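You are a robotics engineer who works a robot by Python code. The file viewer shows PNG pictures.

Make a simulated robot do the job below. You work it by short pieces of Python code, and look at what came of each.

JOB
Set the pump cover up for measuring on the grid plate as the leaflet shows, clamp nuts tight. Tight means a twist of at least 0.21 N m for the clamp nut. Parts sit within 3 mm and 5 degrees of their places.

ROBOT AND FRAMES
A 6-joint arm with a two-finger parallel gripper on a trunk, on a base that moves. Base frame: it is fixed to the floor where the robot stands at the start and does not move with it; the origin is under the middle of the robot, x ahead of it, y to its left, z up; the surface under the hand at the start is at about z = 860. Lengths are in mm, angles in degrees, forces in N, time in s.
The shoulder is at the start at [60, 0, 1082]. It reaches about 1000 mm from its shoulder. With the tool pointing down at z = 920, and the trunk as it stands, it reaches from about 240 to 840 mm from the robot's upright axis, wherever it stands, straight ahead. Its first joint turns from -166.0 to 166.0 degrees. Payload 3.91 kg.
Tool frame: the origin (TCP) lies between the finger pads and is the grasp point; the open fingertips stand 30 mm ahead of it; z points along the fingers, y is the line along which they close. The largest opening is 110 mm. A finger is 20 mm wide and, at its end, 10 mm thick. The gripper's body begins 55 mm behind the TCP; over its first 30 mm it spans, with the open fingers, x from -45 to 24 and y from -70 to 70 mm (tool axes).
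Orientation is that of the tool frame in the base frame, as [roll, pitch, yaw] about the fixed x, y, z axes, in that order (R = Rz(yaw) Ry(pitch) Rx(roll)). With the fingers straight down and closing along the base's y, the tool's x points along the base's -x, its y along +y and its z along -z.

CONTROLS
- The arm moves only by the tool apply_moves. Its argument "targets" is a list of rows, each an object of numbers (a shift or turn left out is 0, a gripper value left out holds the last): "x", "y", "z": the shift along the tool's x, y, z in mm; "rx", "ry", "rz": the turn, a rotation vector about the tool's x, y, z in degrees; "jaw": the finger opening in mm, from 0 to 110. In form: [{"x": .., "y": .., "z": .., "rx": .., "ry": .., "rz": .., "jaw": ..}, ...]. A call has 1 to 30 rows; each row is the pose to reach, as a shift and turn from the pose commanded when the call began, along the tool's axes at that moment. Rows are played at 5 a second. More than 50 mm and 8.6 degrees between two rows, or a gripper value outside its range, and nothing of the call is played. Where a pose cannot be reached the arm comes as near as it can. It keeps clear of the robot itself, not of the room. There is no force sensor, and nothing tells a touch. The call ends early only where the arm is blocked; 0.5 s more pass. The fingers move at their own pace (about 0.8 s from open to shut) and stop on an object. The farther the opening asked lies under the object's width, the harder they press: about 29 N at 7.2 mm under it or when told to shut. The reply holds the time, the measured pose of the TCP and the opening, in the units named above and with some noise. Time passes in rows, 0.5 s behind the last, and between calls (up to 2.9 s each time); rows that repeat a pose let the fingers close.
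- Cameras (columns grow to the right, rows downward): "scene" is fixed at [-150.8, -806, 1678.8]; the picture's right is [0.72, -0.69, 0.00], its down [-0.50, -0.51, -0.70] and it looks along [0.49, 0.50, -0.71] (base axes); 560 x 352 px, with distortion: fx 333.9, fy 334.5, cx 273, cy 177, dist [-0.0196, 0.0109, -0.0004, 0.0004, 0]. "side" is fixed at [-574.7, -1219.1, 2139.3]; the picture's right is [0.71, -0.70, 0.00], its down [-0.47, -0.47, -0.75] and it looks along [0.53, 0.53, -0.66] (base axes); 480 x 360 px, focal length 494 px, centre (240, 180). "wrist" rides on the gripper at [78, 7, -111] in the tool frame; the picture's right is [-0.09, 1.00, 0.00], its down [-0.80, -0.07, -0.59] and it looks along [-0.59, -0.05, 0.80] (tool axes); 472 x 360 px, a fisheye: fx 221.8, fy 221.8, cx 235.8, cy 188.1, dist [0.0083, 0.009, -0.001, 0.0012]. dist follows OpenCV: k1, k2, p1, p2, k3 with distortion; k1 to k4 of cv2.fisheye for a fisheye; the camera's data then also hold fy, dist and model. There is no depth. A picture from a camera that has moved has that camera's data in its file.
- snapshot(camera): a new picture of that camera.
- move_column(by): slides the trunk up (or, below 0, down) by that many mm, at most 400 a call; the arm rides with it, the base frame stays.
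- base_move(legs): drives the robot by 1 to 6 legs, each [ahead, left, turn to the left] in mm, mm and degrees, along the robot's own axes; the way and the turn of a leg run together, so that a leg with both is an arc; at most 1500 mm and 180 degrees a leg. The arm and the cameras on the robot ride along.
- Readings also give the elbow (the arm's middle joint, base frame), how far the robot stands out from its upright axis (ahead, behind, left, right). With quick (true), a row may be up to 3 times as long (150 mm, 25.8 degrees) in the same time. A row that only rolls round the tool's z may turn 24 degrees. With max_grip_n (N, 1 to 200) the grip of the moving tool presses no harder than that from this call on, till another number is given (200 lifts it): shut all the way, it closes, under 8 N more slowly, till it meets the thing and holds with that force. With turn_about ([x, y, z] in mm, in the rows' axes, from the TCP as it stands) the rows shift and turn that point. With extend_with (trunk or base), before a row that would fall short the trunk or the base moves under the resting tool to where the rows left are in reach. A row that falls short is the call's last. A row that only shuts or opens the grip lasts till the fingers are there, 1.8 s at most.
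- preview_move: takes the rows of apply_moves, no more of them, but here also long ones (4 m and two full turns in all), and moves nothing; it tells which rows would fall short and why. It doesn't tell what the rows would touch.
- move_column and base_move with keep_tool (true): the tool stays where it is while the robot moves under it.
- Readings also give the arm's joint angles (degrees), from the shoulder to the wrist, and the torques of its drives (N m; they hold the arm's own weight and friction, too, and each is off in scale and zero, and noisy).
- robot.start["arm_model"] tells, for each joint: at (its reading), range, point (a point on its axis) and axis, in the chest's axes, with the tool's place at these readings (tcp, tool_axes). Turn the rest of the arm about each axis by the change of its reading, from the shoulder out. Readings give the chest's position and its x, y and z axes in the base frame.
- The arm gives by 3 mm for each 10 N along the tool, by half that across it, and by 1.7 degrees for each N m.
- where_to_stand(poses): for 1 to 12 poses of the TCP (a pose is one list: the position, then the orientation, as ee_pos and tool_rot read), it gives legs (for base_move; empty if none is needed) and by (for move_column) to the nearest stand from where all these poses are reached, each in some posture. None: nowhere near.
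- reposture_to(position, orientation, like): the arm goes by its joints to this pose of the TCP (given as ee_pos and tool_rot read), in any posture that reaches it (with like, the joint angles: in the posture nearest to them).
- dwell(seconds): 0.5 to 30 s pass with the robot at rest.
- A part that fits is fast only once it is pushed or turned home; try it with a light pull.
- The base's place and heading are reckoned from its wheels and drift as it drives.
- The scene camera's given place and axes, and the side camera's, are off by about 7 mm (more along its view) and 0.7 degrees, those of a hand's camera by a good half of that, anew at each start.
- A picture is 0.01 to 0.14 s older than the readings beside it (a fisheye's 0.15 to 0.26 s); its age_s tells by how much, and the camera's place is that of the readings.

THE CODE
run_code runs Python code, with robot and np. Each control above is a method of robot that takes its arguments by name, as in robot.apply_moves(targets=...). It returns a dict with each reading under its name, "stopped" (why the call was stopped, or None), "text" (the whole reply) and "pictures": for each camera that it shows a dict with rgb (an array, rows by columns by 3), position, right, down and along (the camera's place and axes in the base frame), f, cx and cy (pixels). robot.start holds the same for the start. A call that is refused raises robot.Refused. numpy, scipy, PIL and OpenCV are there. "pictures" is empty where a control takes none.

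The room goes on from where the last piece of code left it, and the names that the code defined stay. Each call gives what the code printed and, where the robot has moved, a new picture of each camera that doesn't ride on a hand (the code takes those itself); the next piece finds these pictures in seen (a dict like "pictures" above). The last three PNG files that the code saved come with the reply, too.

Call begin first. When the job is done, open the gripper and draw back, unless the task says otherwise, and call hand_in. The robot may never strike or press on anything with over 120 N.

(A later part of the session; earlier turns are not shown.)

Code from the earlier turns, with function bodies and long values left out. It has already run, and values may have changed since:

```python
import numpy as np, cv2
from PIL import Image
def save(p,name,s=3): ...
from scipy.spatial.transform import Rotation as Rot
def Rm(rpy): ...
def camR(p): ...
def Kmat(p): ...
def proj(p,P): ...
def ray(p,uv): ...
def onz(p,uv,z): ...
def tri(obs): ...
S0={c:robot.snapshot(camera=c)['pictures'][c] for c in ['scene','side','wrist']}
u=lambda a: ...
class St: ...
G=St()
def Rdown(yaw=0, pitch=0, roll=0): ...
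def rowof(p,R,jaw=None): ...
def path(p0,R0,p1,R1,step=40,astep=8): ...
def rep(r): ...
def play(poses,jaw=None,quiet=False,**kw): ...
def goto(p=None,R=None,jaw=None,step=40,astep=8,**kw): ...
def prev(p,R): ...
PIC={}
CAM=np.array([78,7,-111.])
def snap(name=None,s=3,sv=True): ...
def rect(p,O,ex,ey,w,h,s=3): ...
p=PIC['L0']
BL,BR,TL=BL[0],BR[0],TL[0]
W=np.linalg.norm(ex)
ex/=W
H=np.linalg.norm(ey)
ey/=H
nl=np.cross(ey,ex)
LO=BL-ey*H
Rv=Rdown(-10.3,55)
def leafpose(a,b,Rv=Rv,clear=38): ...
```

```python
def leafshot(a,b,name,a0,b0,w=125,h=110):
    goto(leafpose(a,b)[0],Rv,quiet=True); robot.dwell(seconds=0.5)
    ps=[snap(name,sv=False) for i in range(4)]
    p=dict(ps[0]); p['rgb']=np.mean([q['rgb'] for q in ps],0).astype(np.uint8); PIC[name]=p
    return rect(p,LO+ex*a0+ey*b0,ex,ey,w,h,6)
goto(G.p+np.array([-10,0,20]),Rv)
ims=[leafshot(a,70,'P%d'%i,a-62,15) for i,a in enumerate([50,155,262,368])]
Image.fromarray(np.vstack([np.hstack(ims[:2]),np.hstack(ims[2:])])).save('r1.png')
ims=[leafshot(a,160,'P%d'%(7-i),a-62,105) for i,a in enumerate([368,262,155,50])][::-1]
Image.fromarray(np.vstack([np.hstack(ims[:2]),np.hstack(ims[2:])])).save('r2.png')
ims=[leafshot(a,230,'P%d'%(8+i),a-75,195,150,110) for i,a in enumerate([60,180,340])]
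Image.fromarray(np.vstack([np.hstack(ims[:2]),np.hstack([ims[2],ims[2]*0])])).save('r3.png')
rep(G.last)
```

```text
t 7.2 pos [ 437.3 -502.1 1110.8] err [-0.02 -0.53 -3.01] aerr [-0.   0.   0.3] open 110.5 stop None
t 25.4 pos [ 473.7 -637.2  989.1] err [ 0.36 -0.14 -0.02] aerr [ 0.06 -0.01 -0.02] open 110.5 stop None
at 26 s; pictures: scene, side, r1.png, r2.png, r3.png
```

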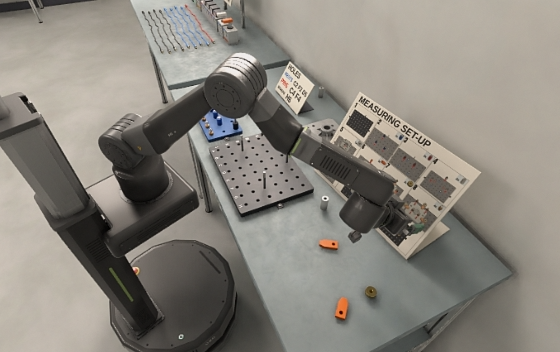

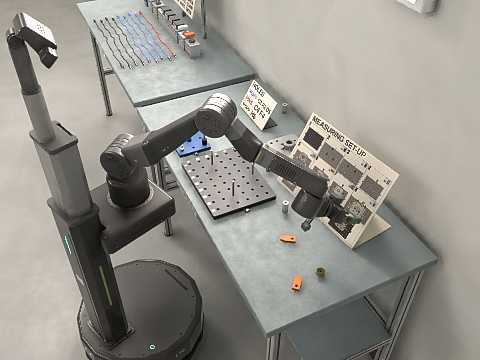

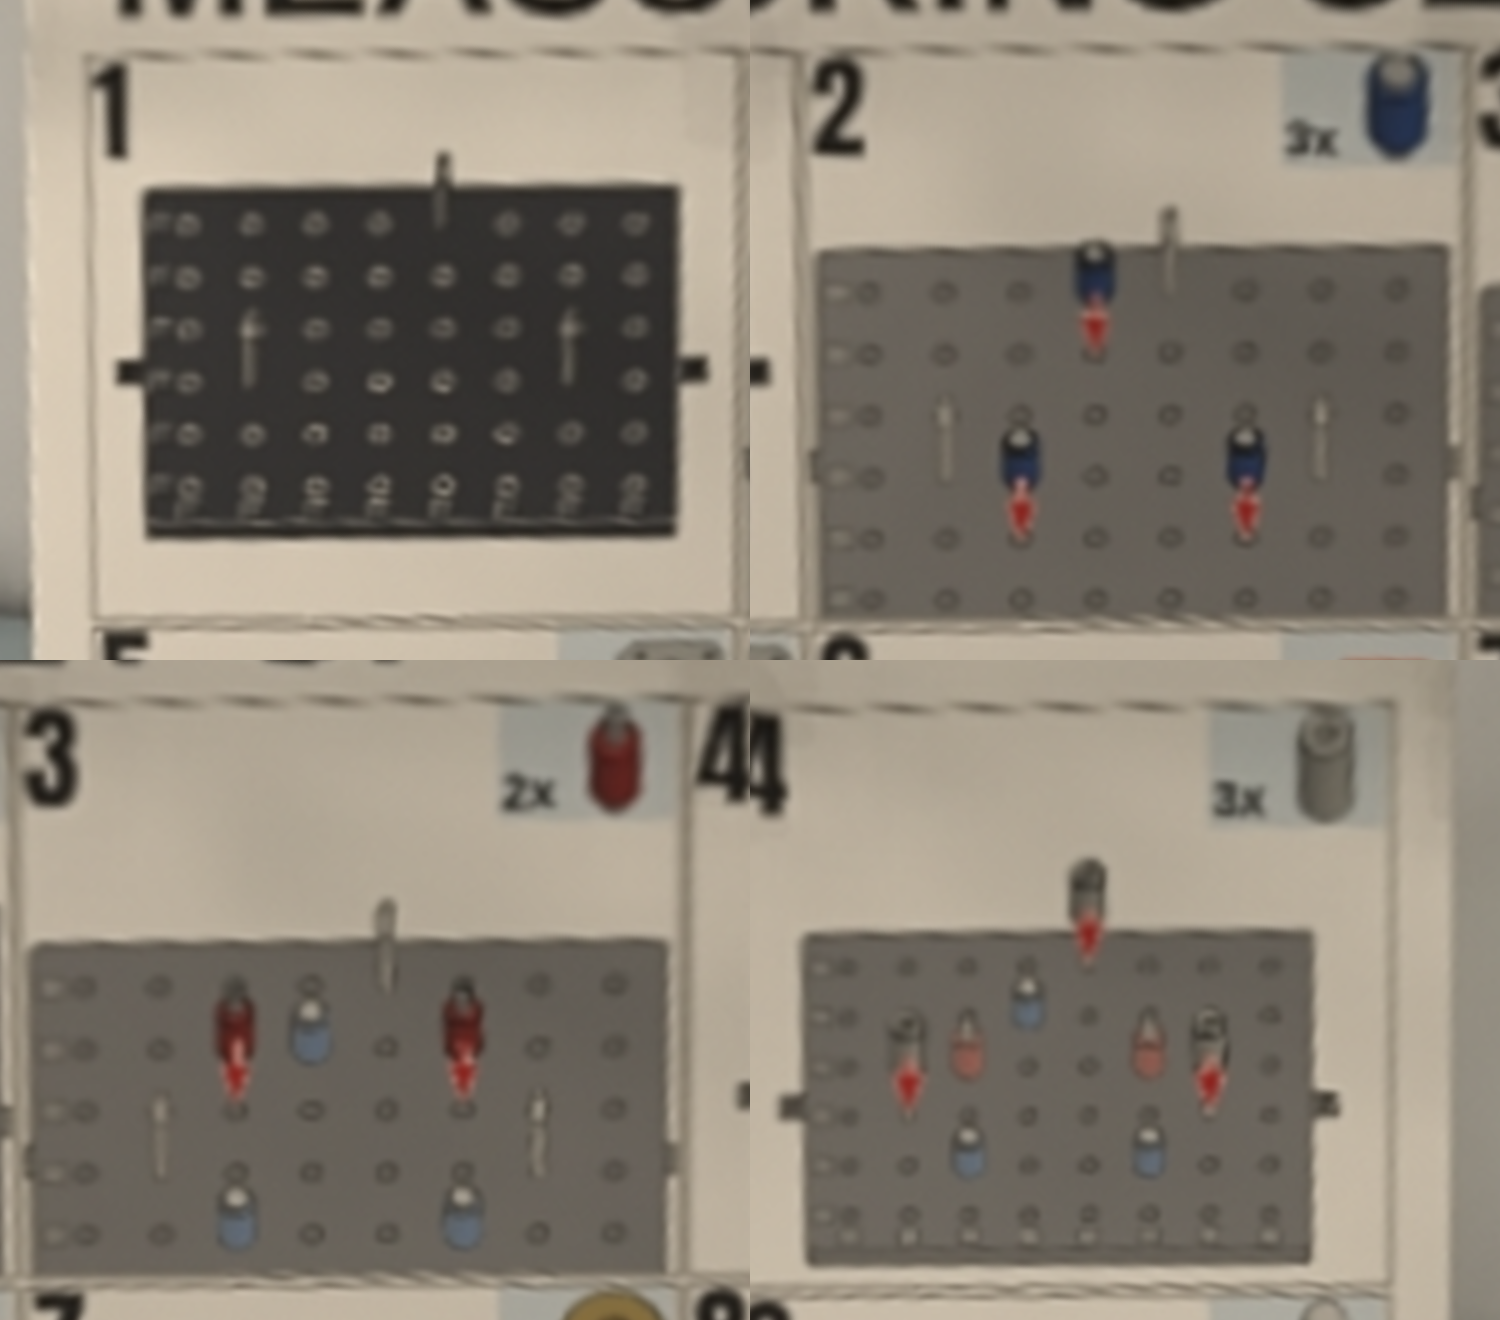

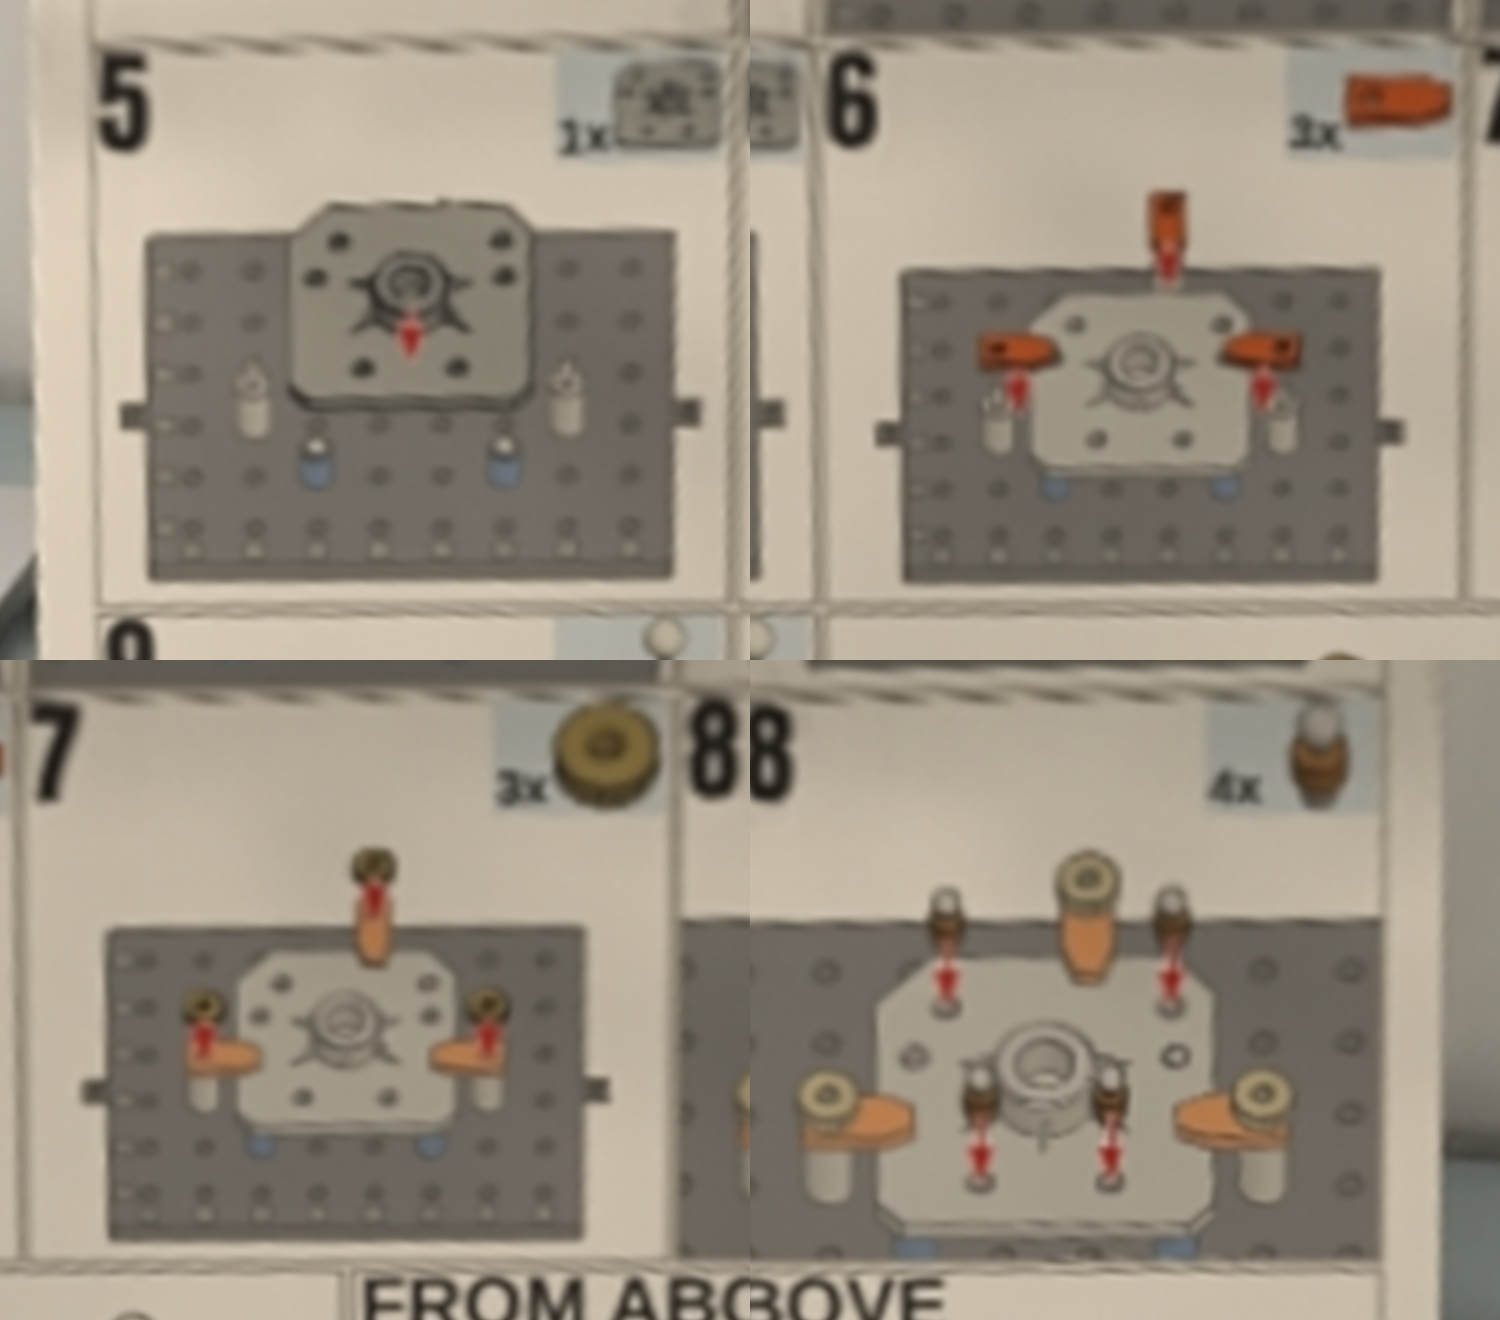

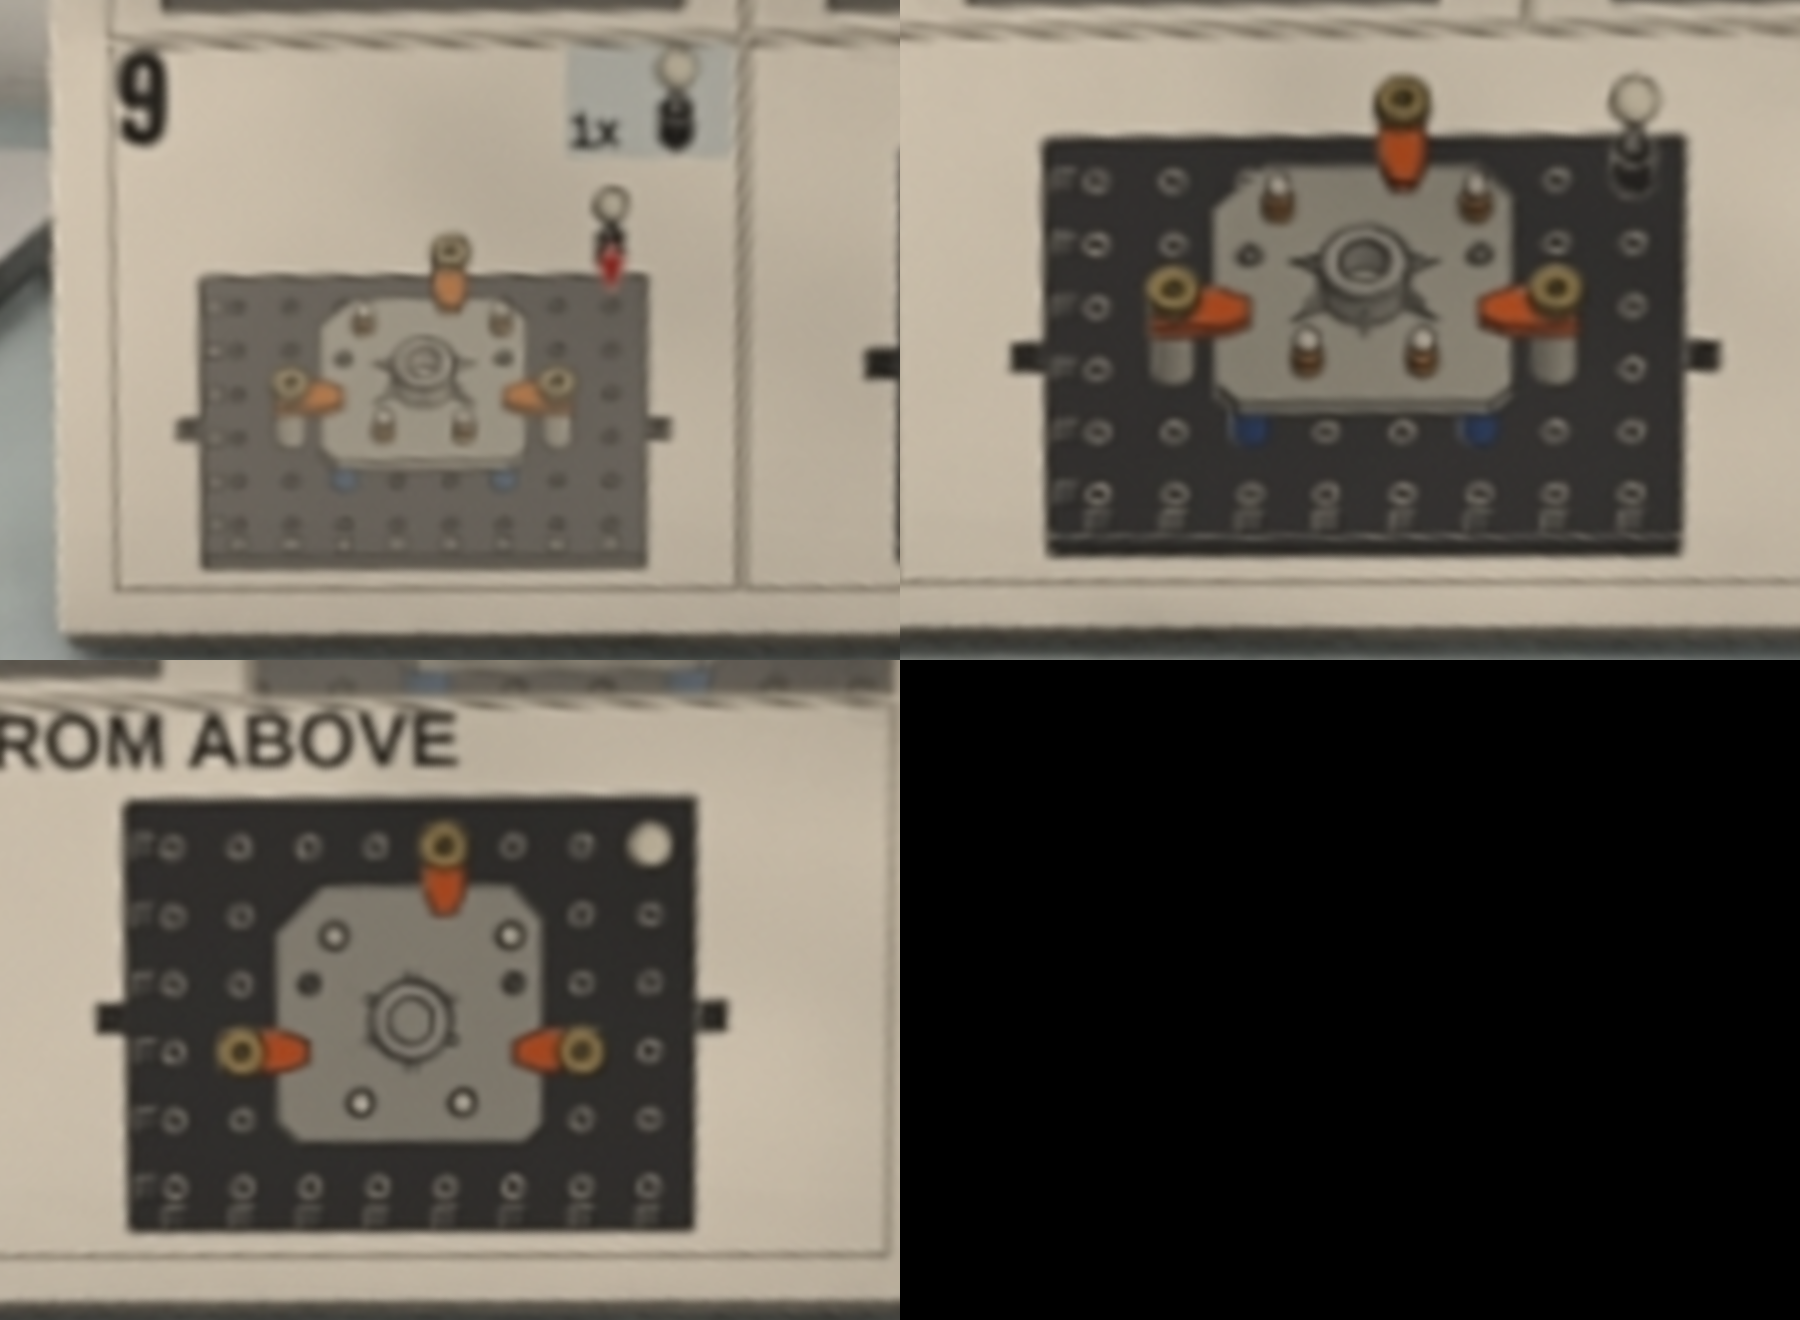

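```python
goto([400,-560,1130],Rdown(-10,30))
goto([450,-300,1150],Rdown(-10,10))
snap('A0')
goto([560,0,1100],Rdown(-10,25))
snap('A1')
goto([620,-100,1120],Rdown(-10,0))
snap('A2')
```

```text
t 28.0 pos [ 401.2 -561.1 1128.9] err [ 1.2 -1.1 -1.1] aerr [ 0.36  0.04 -0.  ] open 110.5 stop None
t 30.3 pos [ 451.2 -300.6 1150.4] err [ 1.2 -0.6  0.4] aerr [-0.1   0.02 -0.12] open 110.5 stop None
t 33.3 pos [ 561.5   -1.4 1100.8] err [ 1.5 -1.4  0.8] aerr [-0.02 -0.1  -0.1 ] open 110.5 stop None
t 35.3 pos [ 620.8 -101.3 1120.4] err [ 0.8 -1.3  0.4] aerr [ 0. -0.  0.] open 110.5 stop None
at 35 s; pictures: scene, side, A0.png, A1.png, A2.png
```

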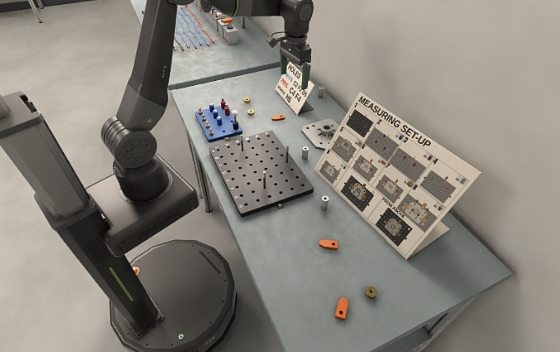

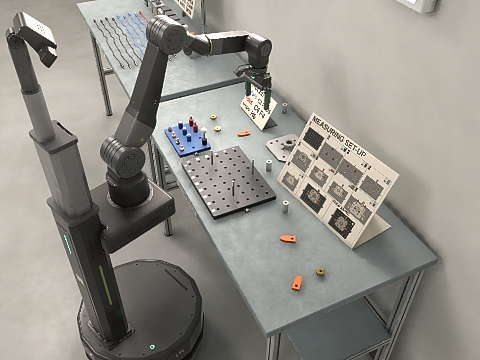

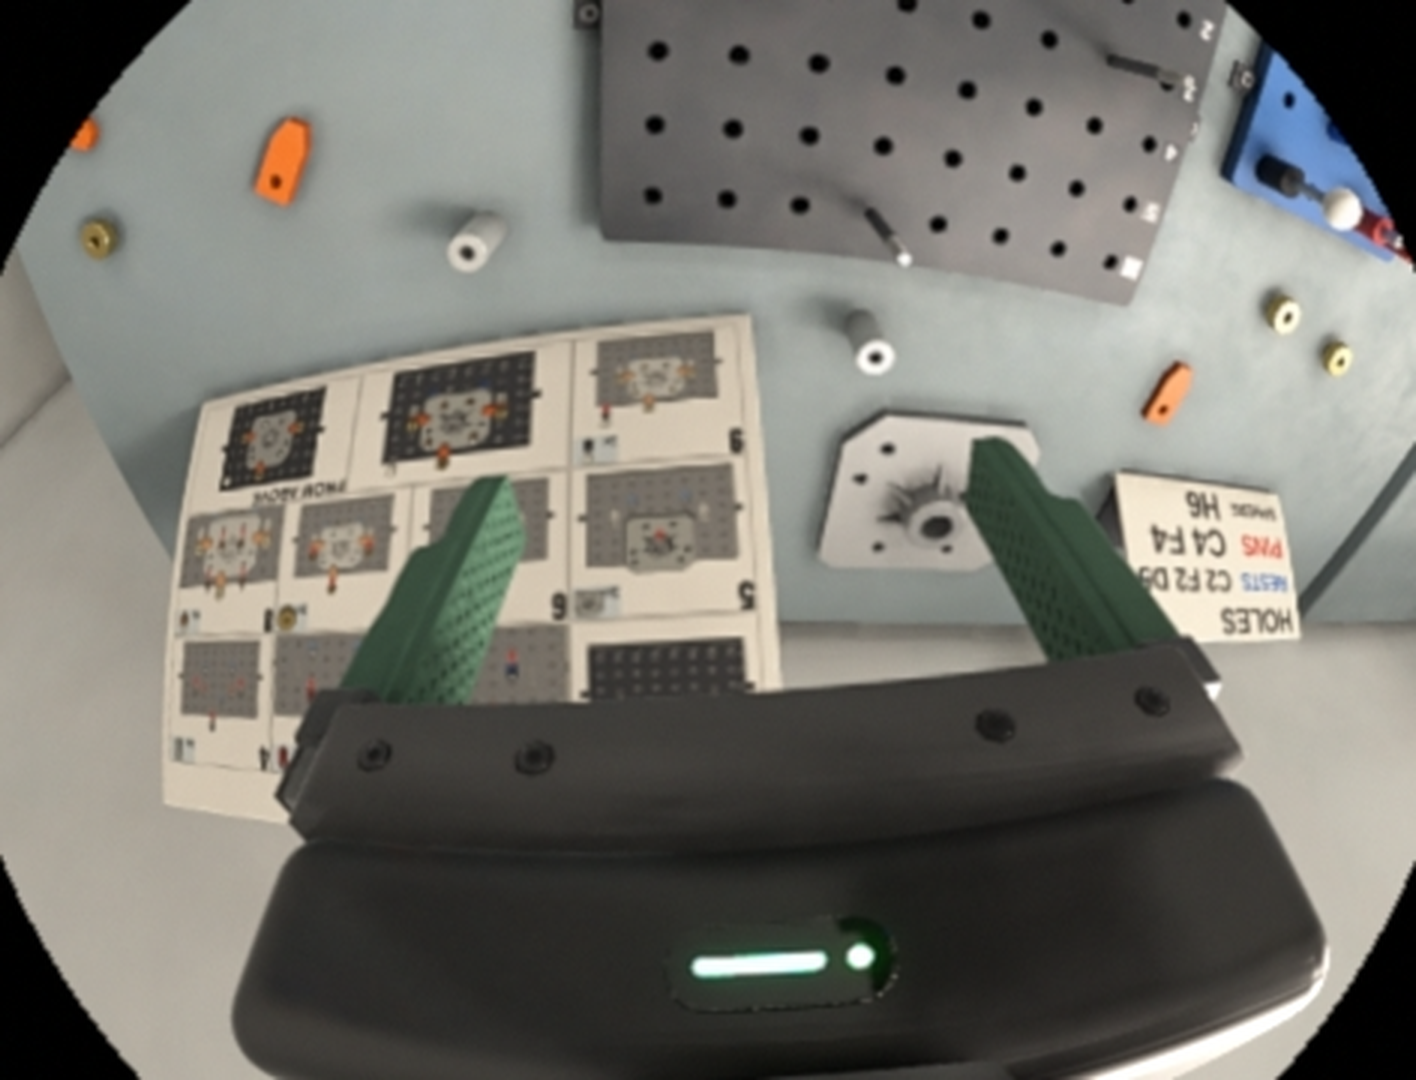

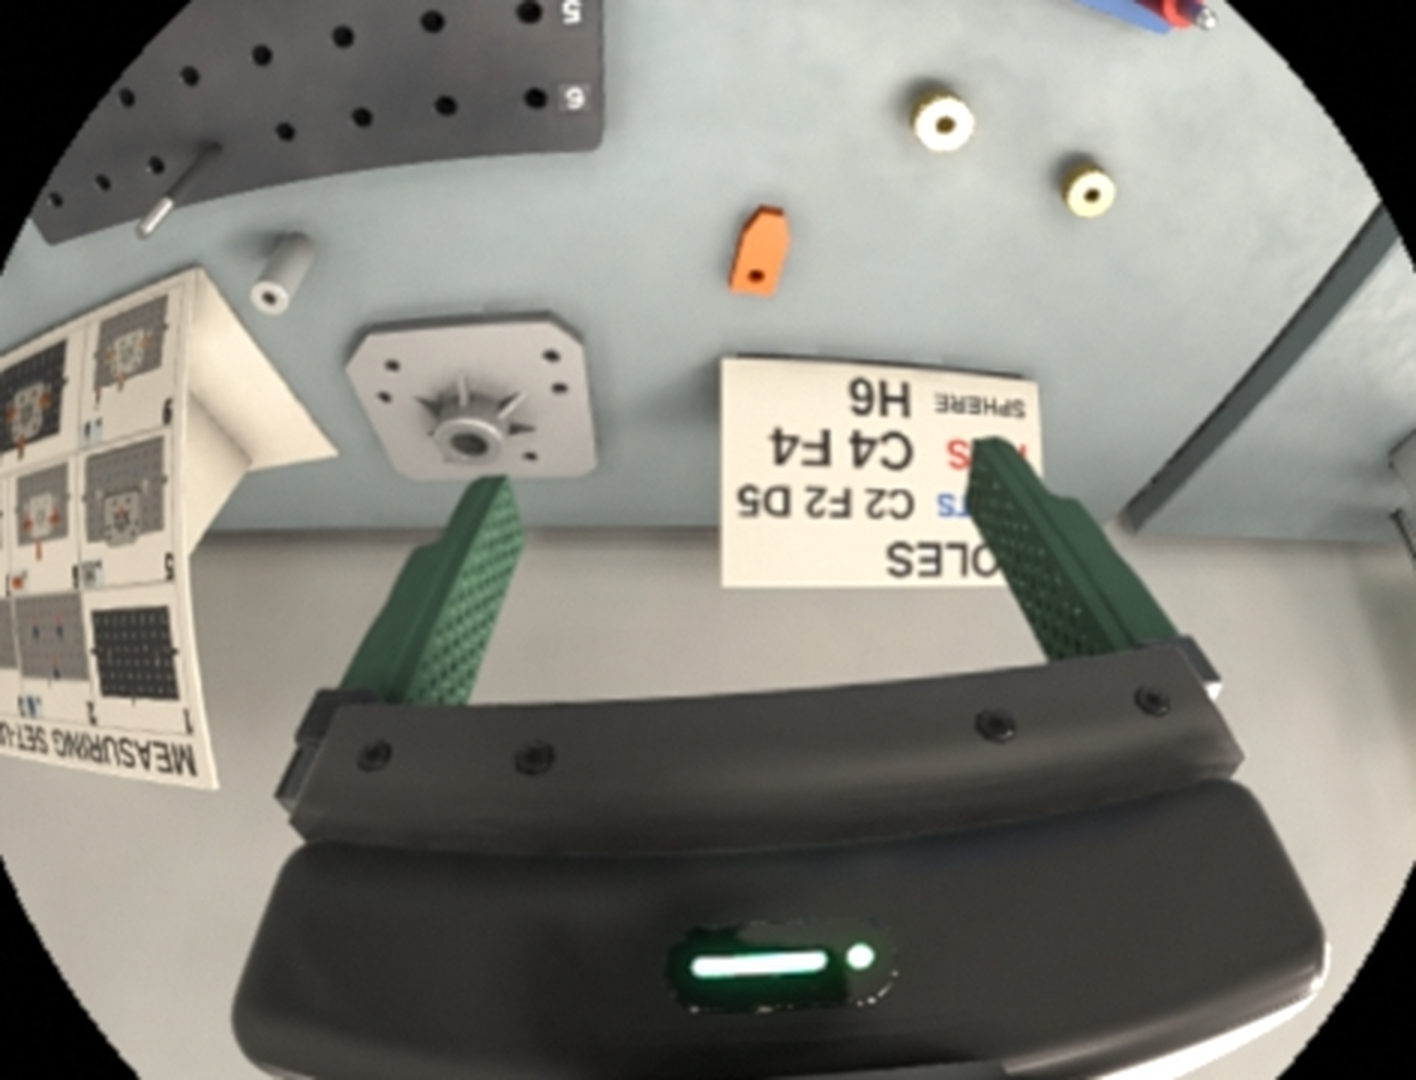

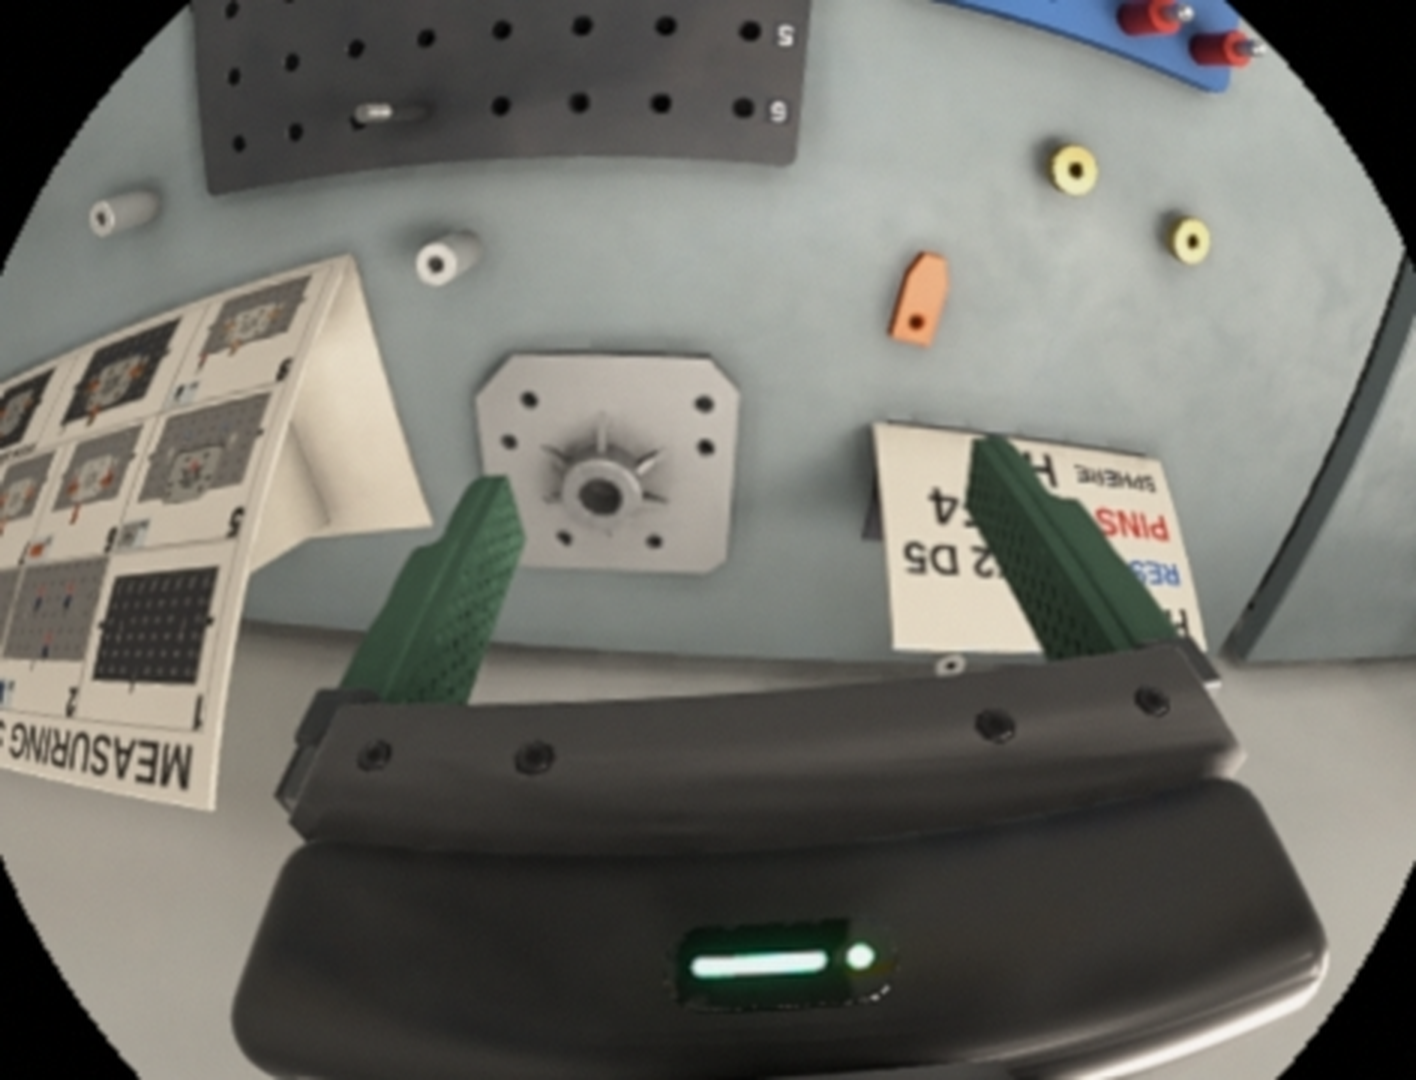

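```python
def settle(t=0.6):
    r=robot.dwell(seconds=t); G.last=r; return r
def shot(name,n=3,sv=False,t=0.6):
    settle(t)
    ps=[robot.snapshot(camera='wrist')['pictures']['wrist'] for i in range(n)]
    p=dict(ps[0]); p['rgb']=np.round(np.mean([q['rgb'] for q in ps],0)).astype(np.uint8)
    p['allpos']=np.array([q['position'] for q in ps])
    for k in ['position','right','down','along']: p[k]=np.mean([q[k] for q in ps],0)
    L=G.last
    p['ee']=np.array(L['ee_pos']); p['rot']=np.array(L['tool_rot']); p['cp']=G.p.copy(); p['cR']=G.R.copy(); p['open']=L['opening']; p['q']=L['joint angles']
    PIC[name]=p
    if sv: save(p,name+'.png')
    return p
goto([430,-150,1080],Rdown(-19,0))
p=shot('C0',sv=True); print(p['allpos'],p['ee'],p['rot'])
for i in range(4):
    r=settle(.5); print(r['ee_pos'],r['tool_rot'],r['joint angles'],r['joint torques'])
print(r['text'])
```

```text
t 36.9 pos [ 430.7 -150.5 1079.9] err [ 0.7 -0.5 -0.1] aerr [-0.13 -0.06  0.3 ] open 110.5 stop None
[[ 360.3 -116.5 1191.1]
 [ 360.3 -116.5 1191.1]
 [ 360.3 -116.5 1191.1]] [ 431.2 -150.1 1079.5] [-179.9    0.2  160.9]
[431.2, -150.0, 1079.4] [-179.9, 0.2, 160.8] [12.5, 20.2, 0.0, 98.5, -0.1, 61.1, 6.8] [0.17, -13.36, -0.29, -7.49, -0.87, 0.01, 0.03]
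[431.2, -150.0, 1079.5] [-179.9, 0.2, 160.8] [12.5, 20.2, 0.0, 98.5, -0.1, 61.1, 6.8] [-0.05, -13.41, -0.21, -7.41, -0.88, 0.0, 0.02]
[431.2, -150.0, 1079.5] [-179.9, 0.2, 160.8] [12.5, 20.2, 0.0, 98.5, -0.1, 61.1, 6.8] [-0.07, -13.04, -0.24, -7.48, -0.83, 0.03, 0.0]
[431.2, -150.0, 1079.5] [-179.9, 0.2, 160.8] [12.5, 20.2, 0.0, 98.5, -0.1, 61.1, 6.8] [-0.09, -13.33, -0.3, -7.3, -0.86, 0.0, 0.0]
clock: 39.5
ee_pos: [431.2, -150.0, 1079.5]
tool_rot: [-179.9, 0.2, 160.8]
opening: 110.5
joint angles: [12.5, 20.2, 0.0, 98.5, -0.1, 61.1, 6.8]
joint torques: [-0.09, -13.33, -0.3, -7.3, -0.86, 0.0, 0.0]
elbow: [156.6, -21.3, 1503.3]
trunk travel left (down, up): [-497.0, 43.0]
robot x, y, heading: [-1.7, 3.6, -0.1]
stands out: [495.0, 280.0, 280.0, 280.0]
chest position: [0.6, -0.6, 1082.4]
chest axes: [[1.0, 0.0, -0.0006], [0.0, 1.0, 0.0004], [0.0006, -0.0004, 1.0]]
at 40 s; pictures: scene, side, C0.png
```

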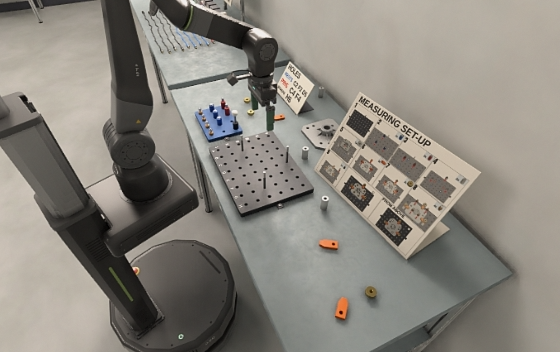

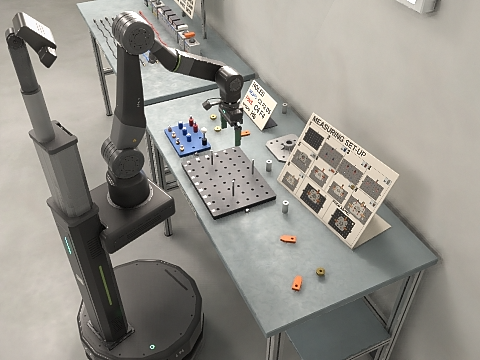

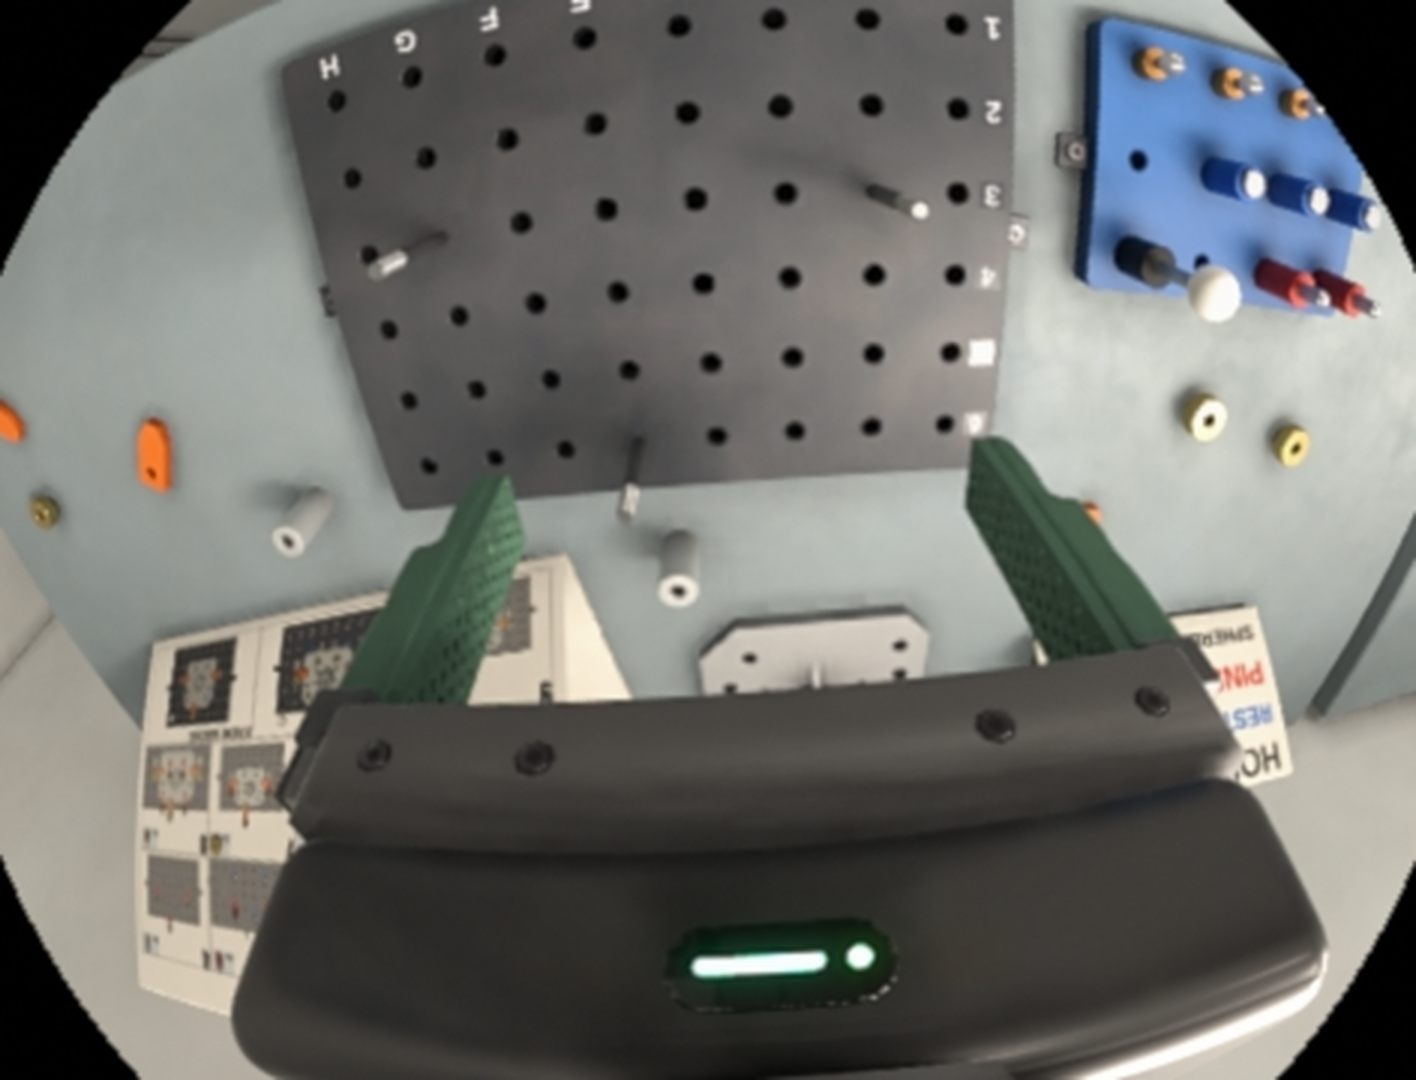

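```python
views=[([400,-150,1010],(-19,0)),([400,-90,1010],(10,0)),([390,-90,1030],(70,0)),([360,-150,1020],(120,0)),([400,-220,1020],(40,0)),
([400,-200,1020],(-60,0)),([400,-200,1030],(-110,0)),([370,-130,1030],(-150,0)),([440,-170,1040],(-19,0)),([370,-150,1020],(-19,20)),([450,-170,1050],(-19,-20)),
([400,-120,1030],(-19,0,20)),([400,-200,1030],(-19,0,-20)),([350,-100,1010],(-19,0)),([440,-60,1030],(-19,0))]
for i,(q,a) in enumerate(views):
    goto(q,Rdown(*a),astep=8,quiet=True); p=shot('C%d'%(i+1),n=2); rep(G.last)
ims=[cv2.resize(PIC['C%d'%i]['rgb'],None,fx=.9,fy=.9) for i in range(16)]
Image.fromarray(np.vstack([np.hstack(ims[i*4:i*4+4]) for i in range(4)])).save('m.png')
```

```text
t 41.0 pos [ 399.8 -149.5 1010.1] err [-0.2  0.5  0.1] aerr [-0.16 -0.16 -0.2 ] open 110.5 stop None
t 43.0 pos [ 401.4  -89.9 1010.6] err [1.4 0.1 0.6] aerr [0.2  0.03 0.  ] open 110.5 stop None
t 45.5 pos [ 391.8  -91.8 1030.5] err [ 1.8 -1.8  0.5] aerr [ 0.13  0.06 -0.2 ] open 110.5 stop None
t 47.9 pos [ 360.9 -150.7 1020.8] err [ 0.9 -0.7  0.8] aerr [ 0.21  0.24 -0.2 ] open 110.5 stop None
t 51.0 pos [ 401.1 -222.2 1020.9] err [ 1.1 -2.2  0.9] aerr [-0.06  0.08 -0.1 ] open 110.5 stop None
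t 54.7 pos [ 401.  -200.8 1021.2] err [ 1.  -0.8  1.2] aerr [0.02 0.36 0.3 ] open 110.5 stop None
t 57.0 pos [ 401.4 -200.6 1030.6] err [ 1.4 -0.6  0.6] aerr [ 0.04  0.41 -0.  ] open 110.5 stop None
t 59.2 pos [ 371.7 -132.3 1030.1] err [ 1.7 -2.3  0.1] aerr [-0.26 -0.15  0.  ] open 110.5 stop None
t 63.7 pos [ 441.4 -171.1 1040.5] err [ 1.4 -1.1  0.5] aerr [-0.19  0.07 -0.  ] open 110.5 stop None
t 65.4 pos [ 370.7 -150.8 1020.1] err [ 0.7 -0.8  0.1] aerr [ 0.07  0.19 -0.1 ] open 110.5 stop None
t 67.5 pos [ 451.8 -170.3 1050.3] err [ 1.8 -0.3  0.3] aerr [ 0.03  0.09 -0.2 ] open 110.5 stop None
t 69.3 pos [ 400.9 -121.1 1030.6] err [ 0.9 -1.1  0.6] aerr [-0.25  0.19 -0.1 ] open 110.5 stop None
t 71.4 pos [ 401.6 -200.3 1030.8] err [ 1.6 -0.3  0.8] aerr [ 0.13  0.06 -0.3 ] open 110.5 stop None
t 73.1 pos [ 351.2 -100.5 1010.6] err [ 1.2 -0.5  0.6] aerr [-0.   0.  -0.1] open 110.5 stop None
t 74.7 pos [ 442.6  -60.6 1031.7] err [ 2.6 -0.6  1.7] aerr [ 0.03  0.09 -0.1 ] open 110.5 stop None
at 75 s; pictures: scene, side, m.png
```

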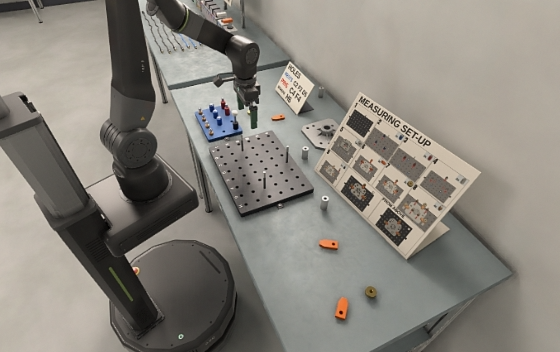

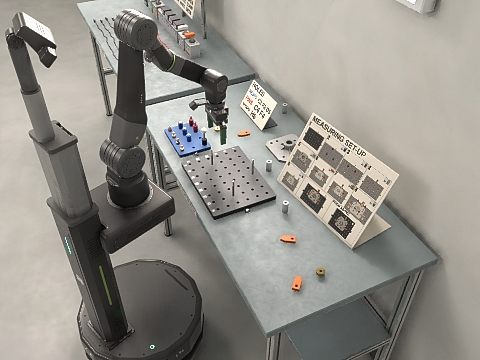

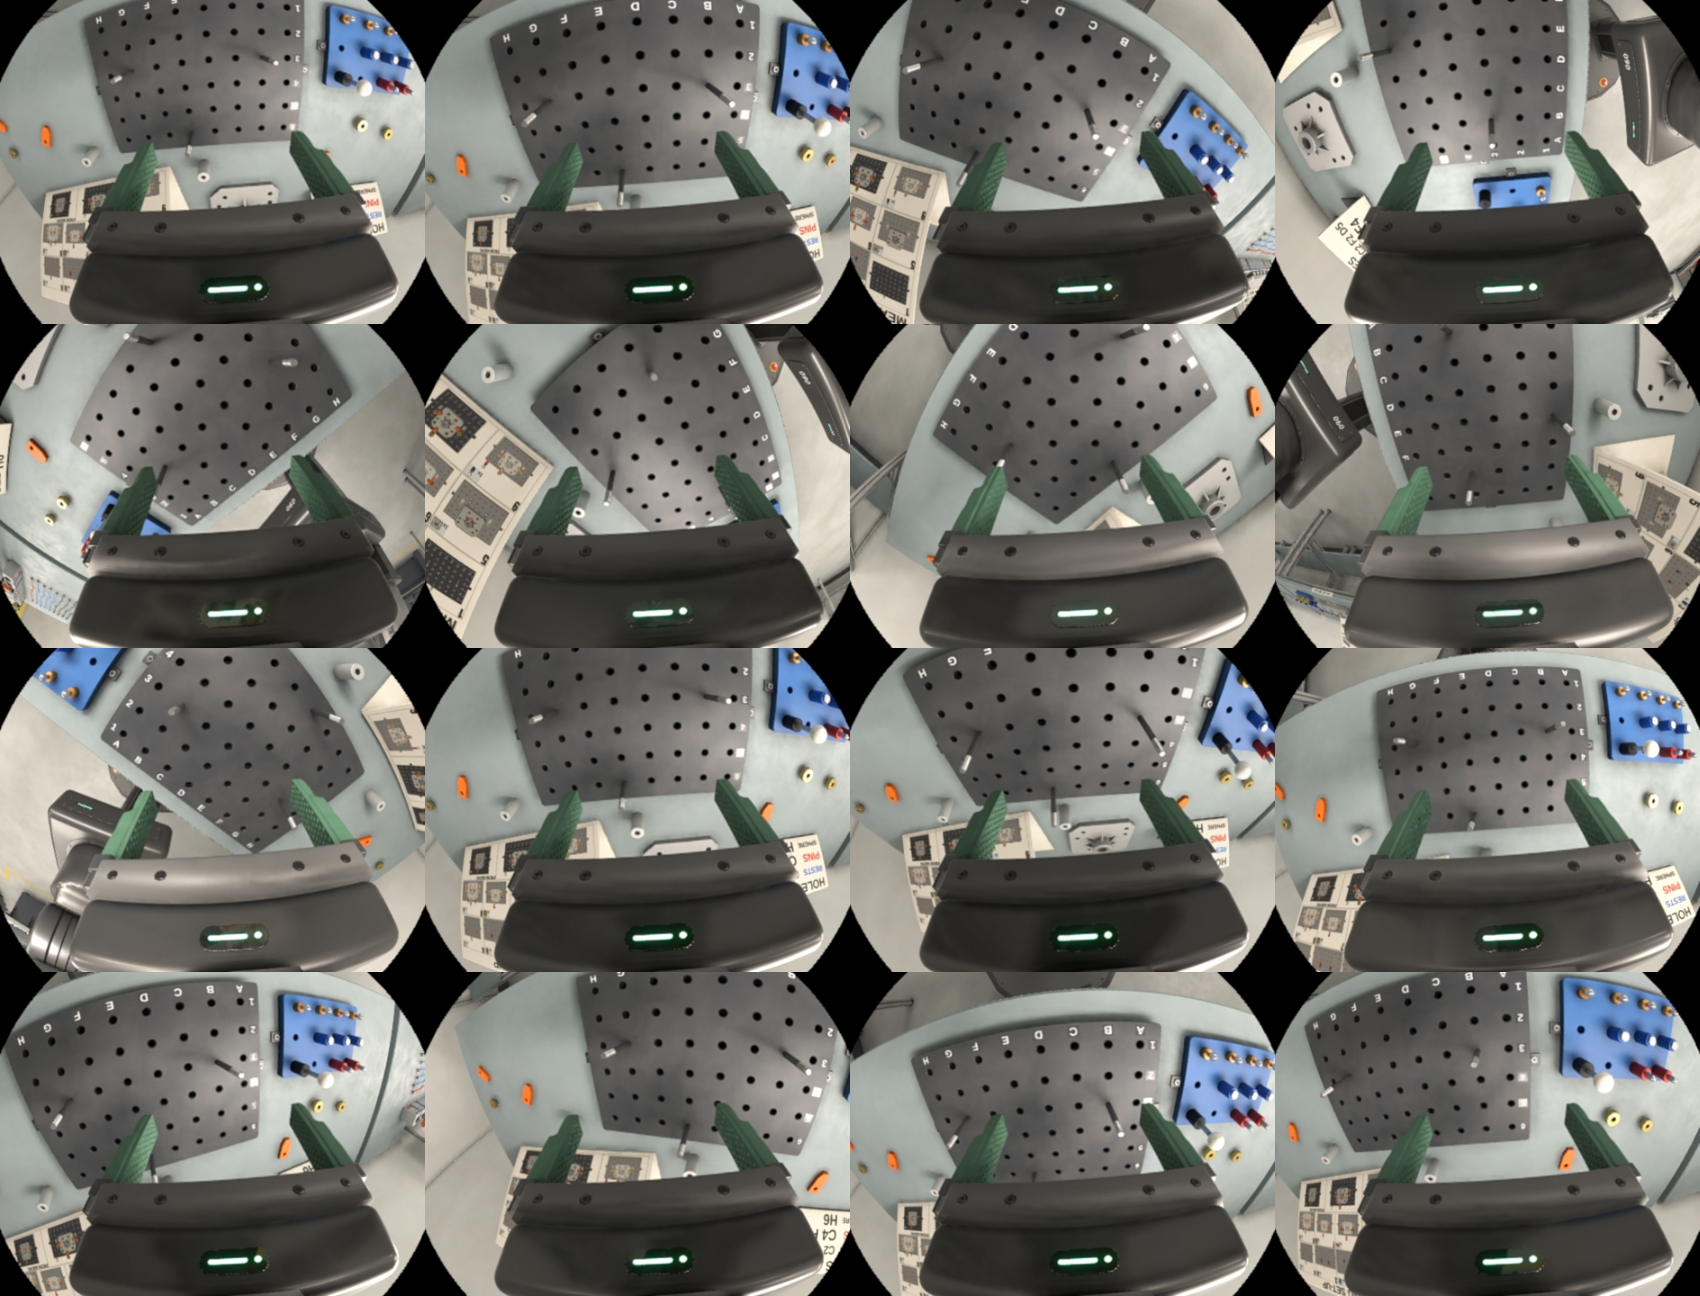

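```python
from scipy.optimize import least_squares
from scipy import ndimage as ndi
def corr(p,m):
    q=dict(p); R=camR(p); U,_,Vt=np.linalg.svd(R); R=U@Vt
    q['position']=p['position']+R.T@m[:3]
    R2=Rot.from_rotvec(np.radians(m[3:6])).as_matrix()@R
    q['right'],q['down'],q['along']=R2
    return q
def gridpts(pl,ij):
    ij=np.atleast_2d(np.array(ij,float)); a=np.radians(pl[3]); s=pl[4]
    er=np.array([np.cos(a),np.sin(a),0]); ec=np.array([np.sin(a),-np.cos(a),0])
    return pl[:3]+s*ij[:,:1]*ec+s*ij[:,1:2]*er
IJ=np.array([(i,j) for i in range(8) for j in range(6) if (i,j) not in [(1,2),(6,2),(4,5)]])
def blobs(p):
    g=p['rgb'].astype(float).mean(2)
    bg=cv2.morphologyEx(g.astype(np.float32),cv2.MORPH_CLOSE,cv2.getStructuringElement(cv2.MORPH_ELLIPSE,(19,19)))
    bg=cv2.medianBlur(g.astype(np.uint8),21).astype(float)
    d=1-g/np.maximum(bg,1); m=(d>0.45)&(bg>40)
    lab,n=ndi.label(m); out=[]
    for k,sl in enumerate(ndi.find_objects(lab)):
        a=(lab[sl]==k+1); A=a.sum()
        if A<6 or A>200 or sl[0].start<2: continue
        h,w=a.shape
        if max(h,w)>2*min(h,w) or A<0.6*h*w: continue
        mm=ndi.binary_dilation(lab==k+1,iterations=2); wt=np.clip(d-0.15,0,0.55)*mm
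        cy,cx=ndi.center_of_mass(wt); out.append((cx,cy,A))
    return np.array(out)
p=PIC['C0']
kn={(0,0):(955,24),(7,0):(337,100),(0,5):(945,423),(7,5):(430,466),(3,2):(695,198)}
p1=PIC['A0']; kn1={(7,3):(658,50),(7,5):(653,195),(0,5):(1110,262)}
def f(x): return np.r_[np.concatenate([proj(p,gridpts(x,k))[0]-u(v) for k,v in kn.items()]),np.concatenate([proj(p1,gridpts(x,k))[0]-u(v) for k,v in kn1.items()])]
s=least_squares(f,[345,5,880,-19,40]); print(s.x,s.fun)
pl=s.x; mnt=np.zeros(6)
names=['C%d'%i for i in range(16)]
B={n:blobs(PIC[n]) for n in names}
def match(q,b,pl,tol,ij=IJ):
    uv=proj(q,gridpts(pl,ij)); D=np.linalg.norm(uv[:,None]-b[None,:,:2],axis=2); k=D.argmin(1); ok=D.min(1)<tol
    return ij[ok],b[k[ok],:2]
for tol in [9,5,3]:
    M={n:match(corr(PIC[n],mnt),B[n],pl,tol) for n in names}
    def f(x): return np.concatenate([(proj(corr(PIC[n],x[5:]),gridpts(x[:5],M[n][0]))-M[n][1]).ravel() for n in names])
    s=least_squares(f,np.r_[pl,mnt],loss='soft_l1',f_scale=.5); pl,mnt=s.x[:5],s.x[5:]
    print(pl,mnt,np.sqrt(np.mean(s.fun**2)),[len(M[n][0]) for n in names])
for n in names:
    q=corr(PIC[n],mnt)
    g=lambda x:(proj(corr(q,x),gridpts(pl,M[n][0]))-M[n][1]).ravel()
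    s=least_squares(g,np.zeros(6),loss='soft_l1',f_scale=.3); q2=corr(q,s.x)
    d=onz(q,M[n][1],pl[2])-gridpts(pl,M[n][0])
    print(n,'rms0 %.2f rms %.2f'%(np.sqrt(np.mean(g(np.zeros(6))**2)),np.sqrt(np.mean(s.fun**2))),q2['position']-q['position'],s.x[3:],'planeshift',np.median(d,0)[:2])
```

```text
[346.28   6.89 880.48 -19.25  40.09] [-0.16 -0.61 -0.18 -0.4  -0.27 -0.36 -0.53 -0.62 -0.05 -0.36  0.84  0.85
  0.23  0.6  -0.76  1.32]
[343.01  -2.24 879.23 -18.88  40.02] [-7.61 -3.28  1.68  0.31 -0.01 -0.  ] 0.5725172341807653 [45, 40, 41, 15, 5, 39, 38, 1, 2, 38, 42, 41, 43, 42, 39, 45]
[343.26  -2.74 879.3  -18.82  40.01] [-8.01 -2.69  1.97  0.27 -0.05  0.01] 0.5384537878040502 [45, 40, 41, 29, 38, 39, 38, 35, 40, 38, 41, 40, 43, 42, 39, 45]
[343.26  -2.74 879.3  -18.82  40.01] [-8.01 -2.69  1.97  0.27 -0.05  0.01] 0.5384537878040502 [45, 40, 41, 29, 38, 39, 38, 35, 40, 38, 41, 40, 43, 42, 39, 45]
C0 rms0 0.92 rms 0.09 [ 0.19 -1.68  0.98] [-0.09 -0.22  0.38] planeshift [0.   1.64]
C1 rms0 0.73 rms 0.07 [-0.59 -0.3  -0.53] [-0.13  0.    0.01] planeshift [1.18 0.02]
C2 rms0 0.42 rms 0.09 [ 0.67 -0.73  0.23] [-0.11 -0.01 -0.02] planeshift [-0.2  0.7]
C3 rms0 0.33 rms 0.07 [ 0.54  1.91 -0.2 ] [-0.28  0.08  0.01] planeshift [-0.25 -0.48]
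C4 rms0 0.28 rms 0.07 [-0.36  0.86  0.2 ] [-0.13 -0.05 -0.05] planeshift [ 0.46 -0.19]
C5 rms0 0.33 rms 0.07 [ 0.32  0.05 -0.1 ] [-0.09  0.09 -0.03] planeshift [-0.17  0.51]
C6 rms0 1.00 rms 0.19 [ 2.61 -0.51  0.71] [-0.15  0.12  0.14] planeshift [-1.69  0.37]
C7 rms0 0.98 rms 0.13 [ 0.29  0.69 -0.1 ] [-0.2   0.07  0.06] planeshift [-0.31 -1.78]
C8 rms0 0.38 rms 0.13 [ 0.04 -0.7   1.52] [-0.07  0.09  0.02] planeshift [0.23 0.62]
C9 rms0 0.62 rms 0.09 [1.41 1.07 0.24] [-0.16  0.11 -0.03] planeshift [-0.51 -0.99]
C10 rms0 0.18 rms 0.16 [ 0.11 -0.05  0.16] [-0.08  0.    0.01] planeshift [ 0.18 -0.08]
C11 rms0 0.32 rms 0.07 [ 1.41  0.99 -1.19] [-0.18  0.15  0.09] planeshift [-0.26 -0.57]
C12 rms0 0.19 rms 0.10 [0.66 0.05 0.75] [-0.14  0.08 -0.08] planeshift [-0.1  -0.14]
C13 rms0 0.26 rms 0.11 [ 0.07  0.2  -0.52] [-0.06  0.06  0.  ] planeshift [ 0.35 -0.12]
C14 rms0 0.23 rms 0.16 [ 0.53 -0.05  0.41] [-0.08  0.    0.03] planeshift [-0.31 -0.  ]
C15 rms0 0.24 rms 0.10 [ 1.13 -0.58 -0.37] [-0.29  0.01  0.01] planeshift [ 0.18 -0.25]
at 75 s; pictures: none, as the robot has not moved
```

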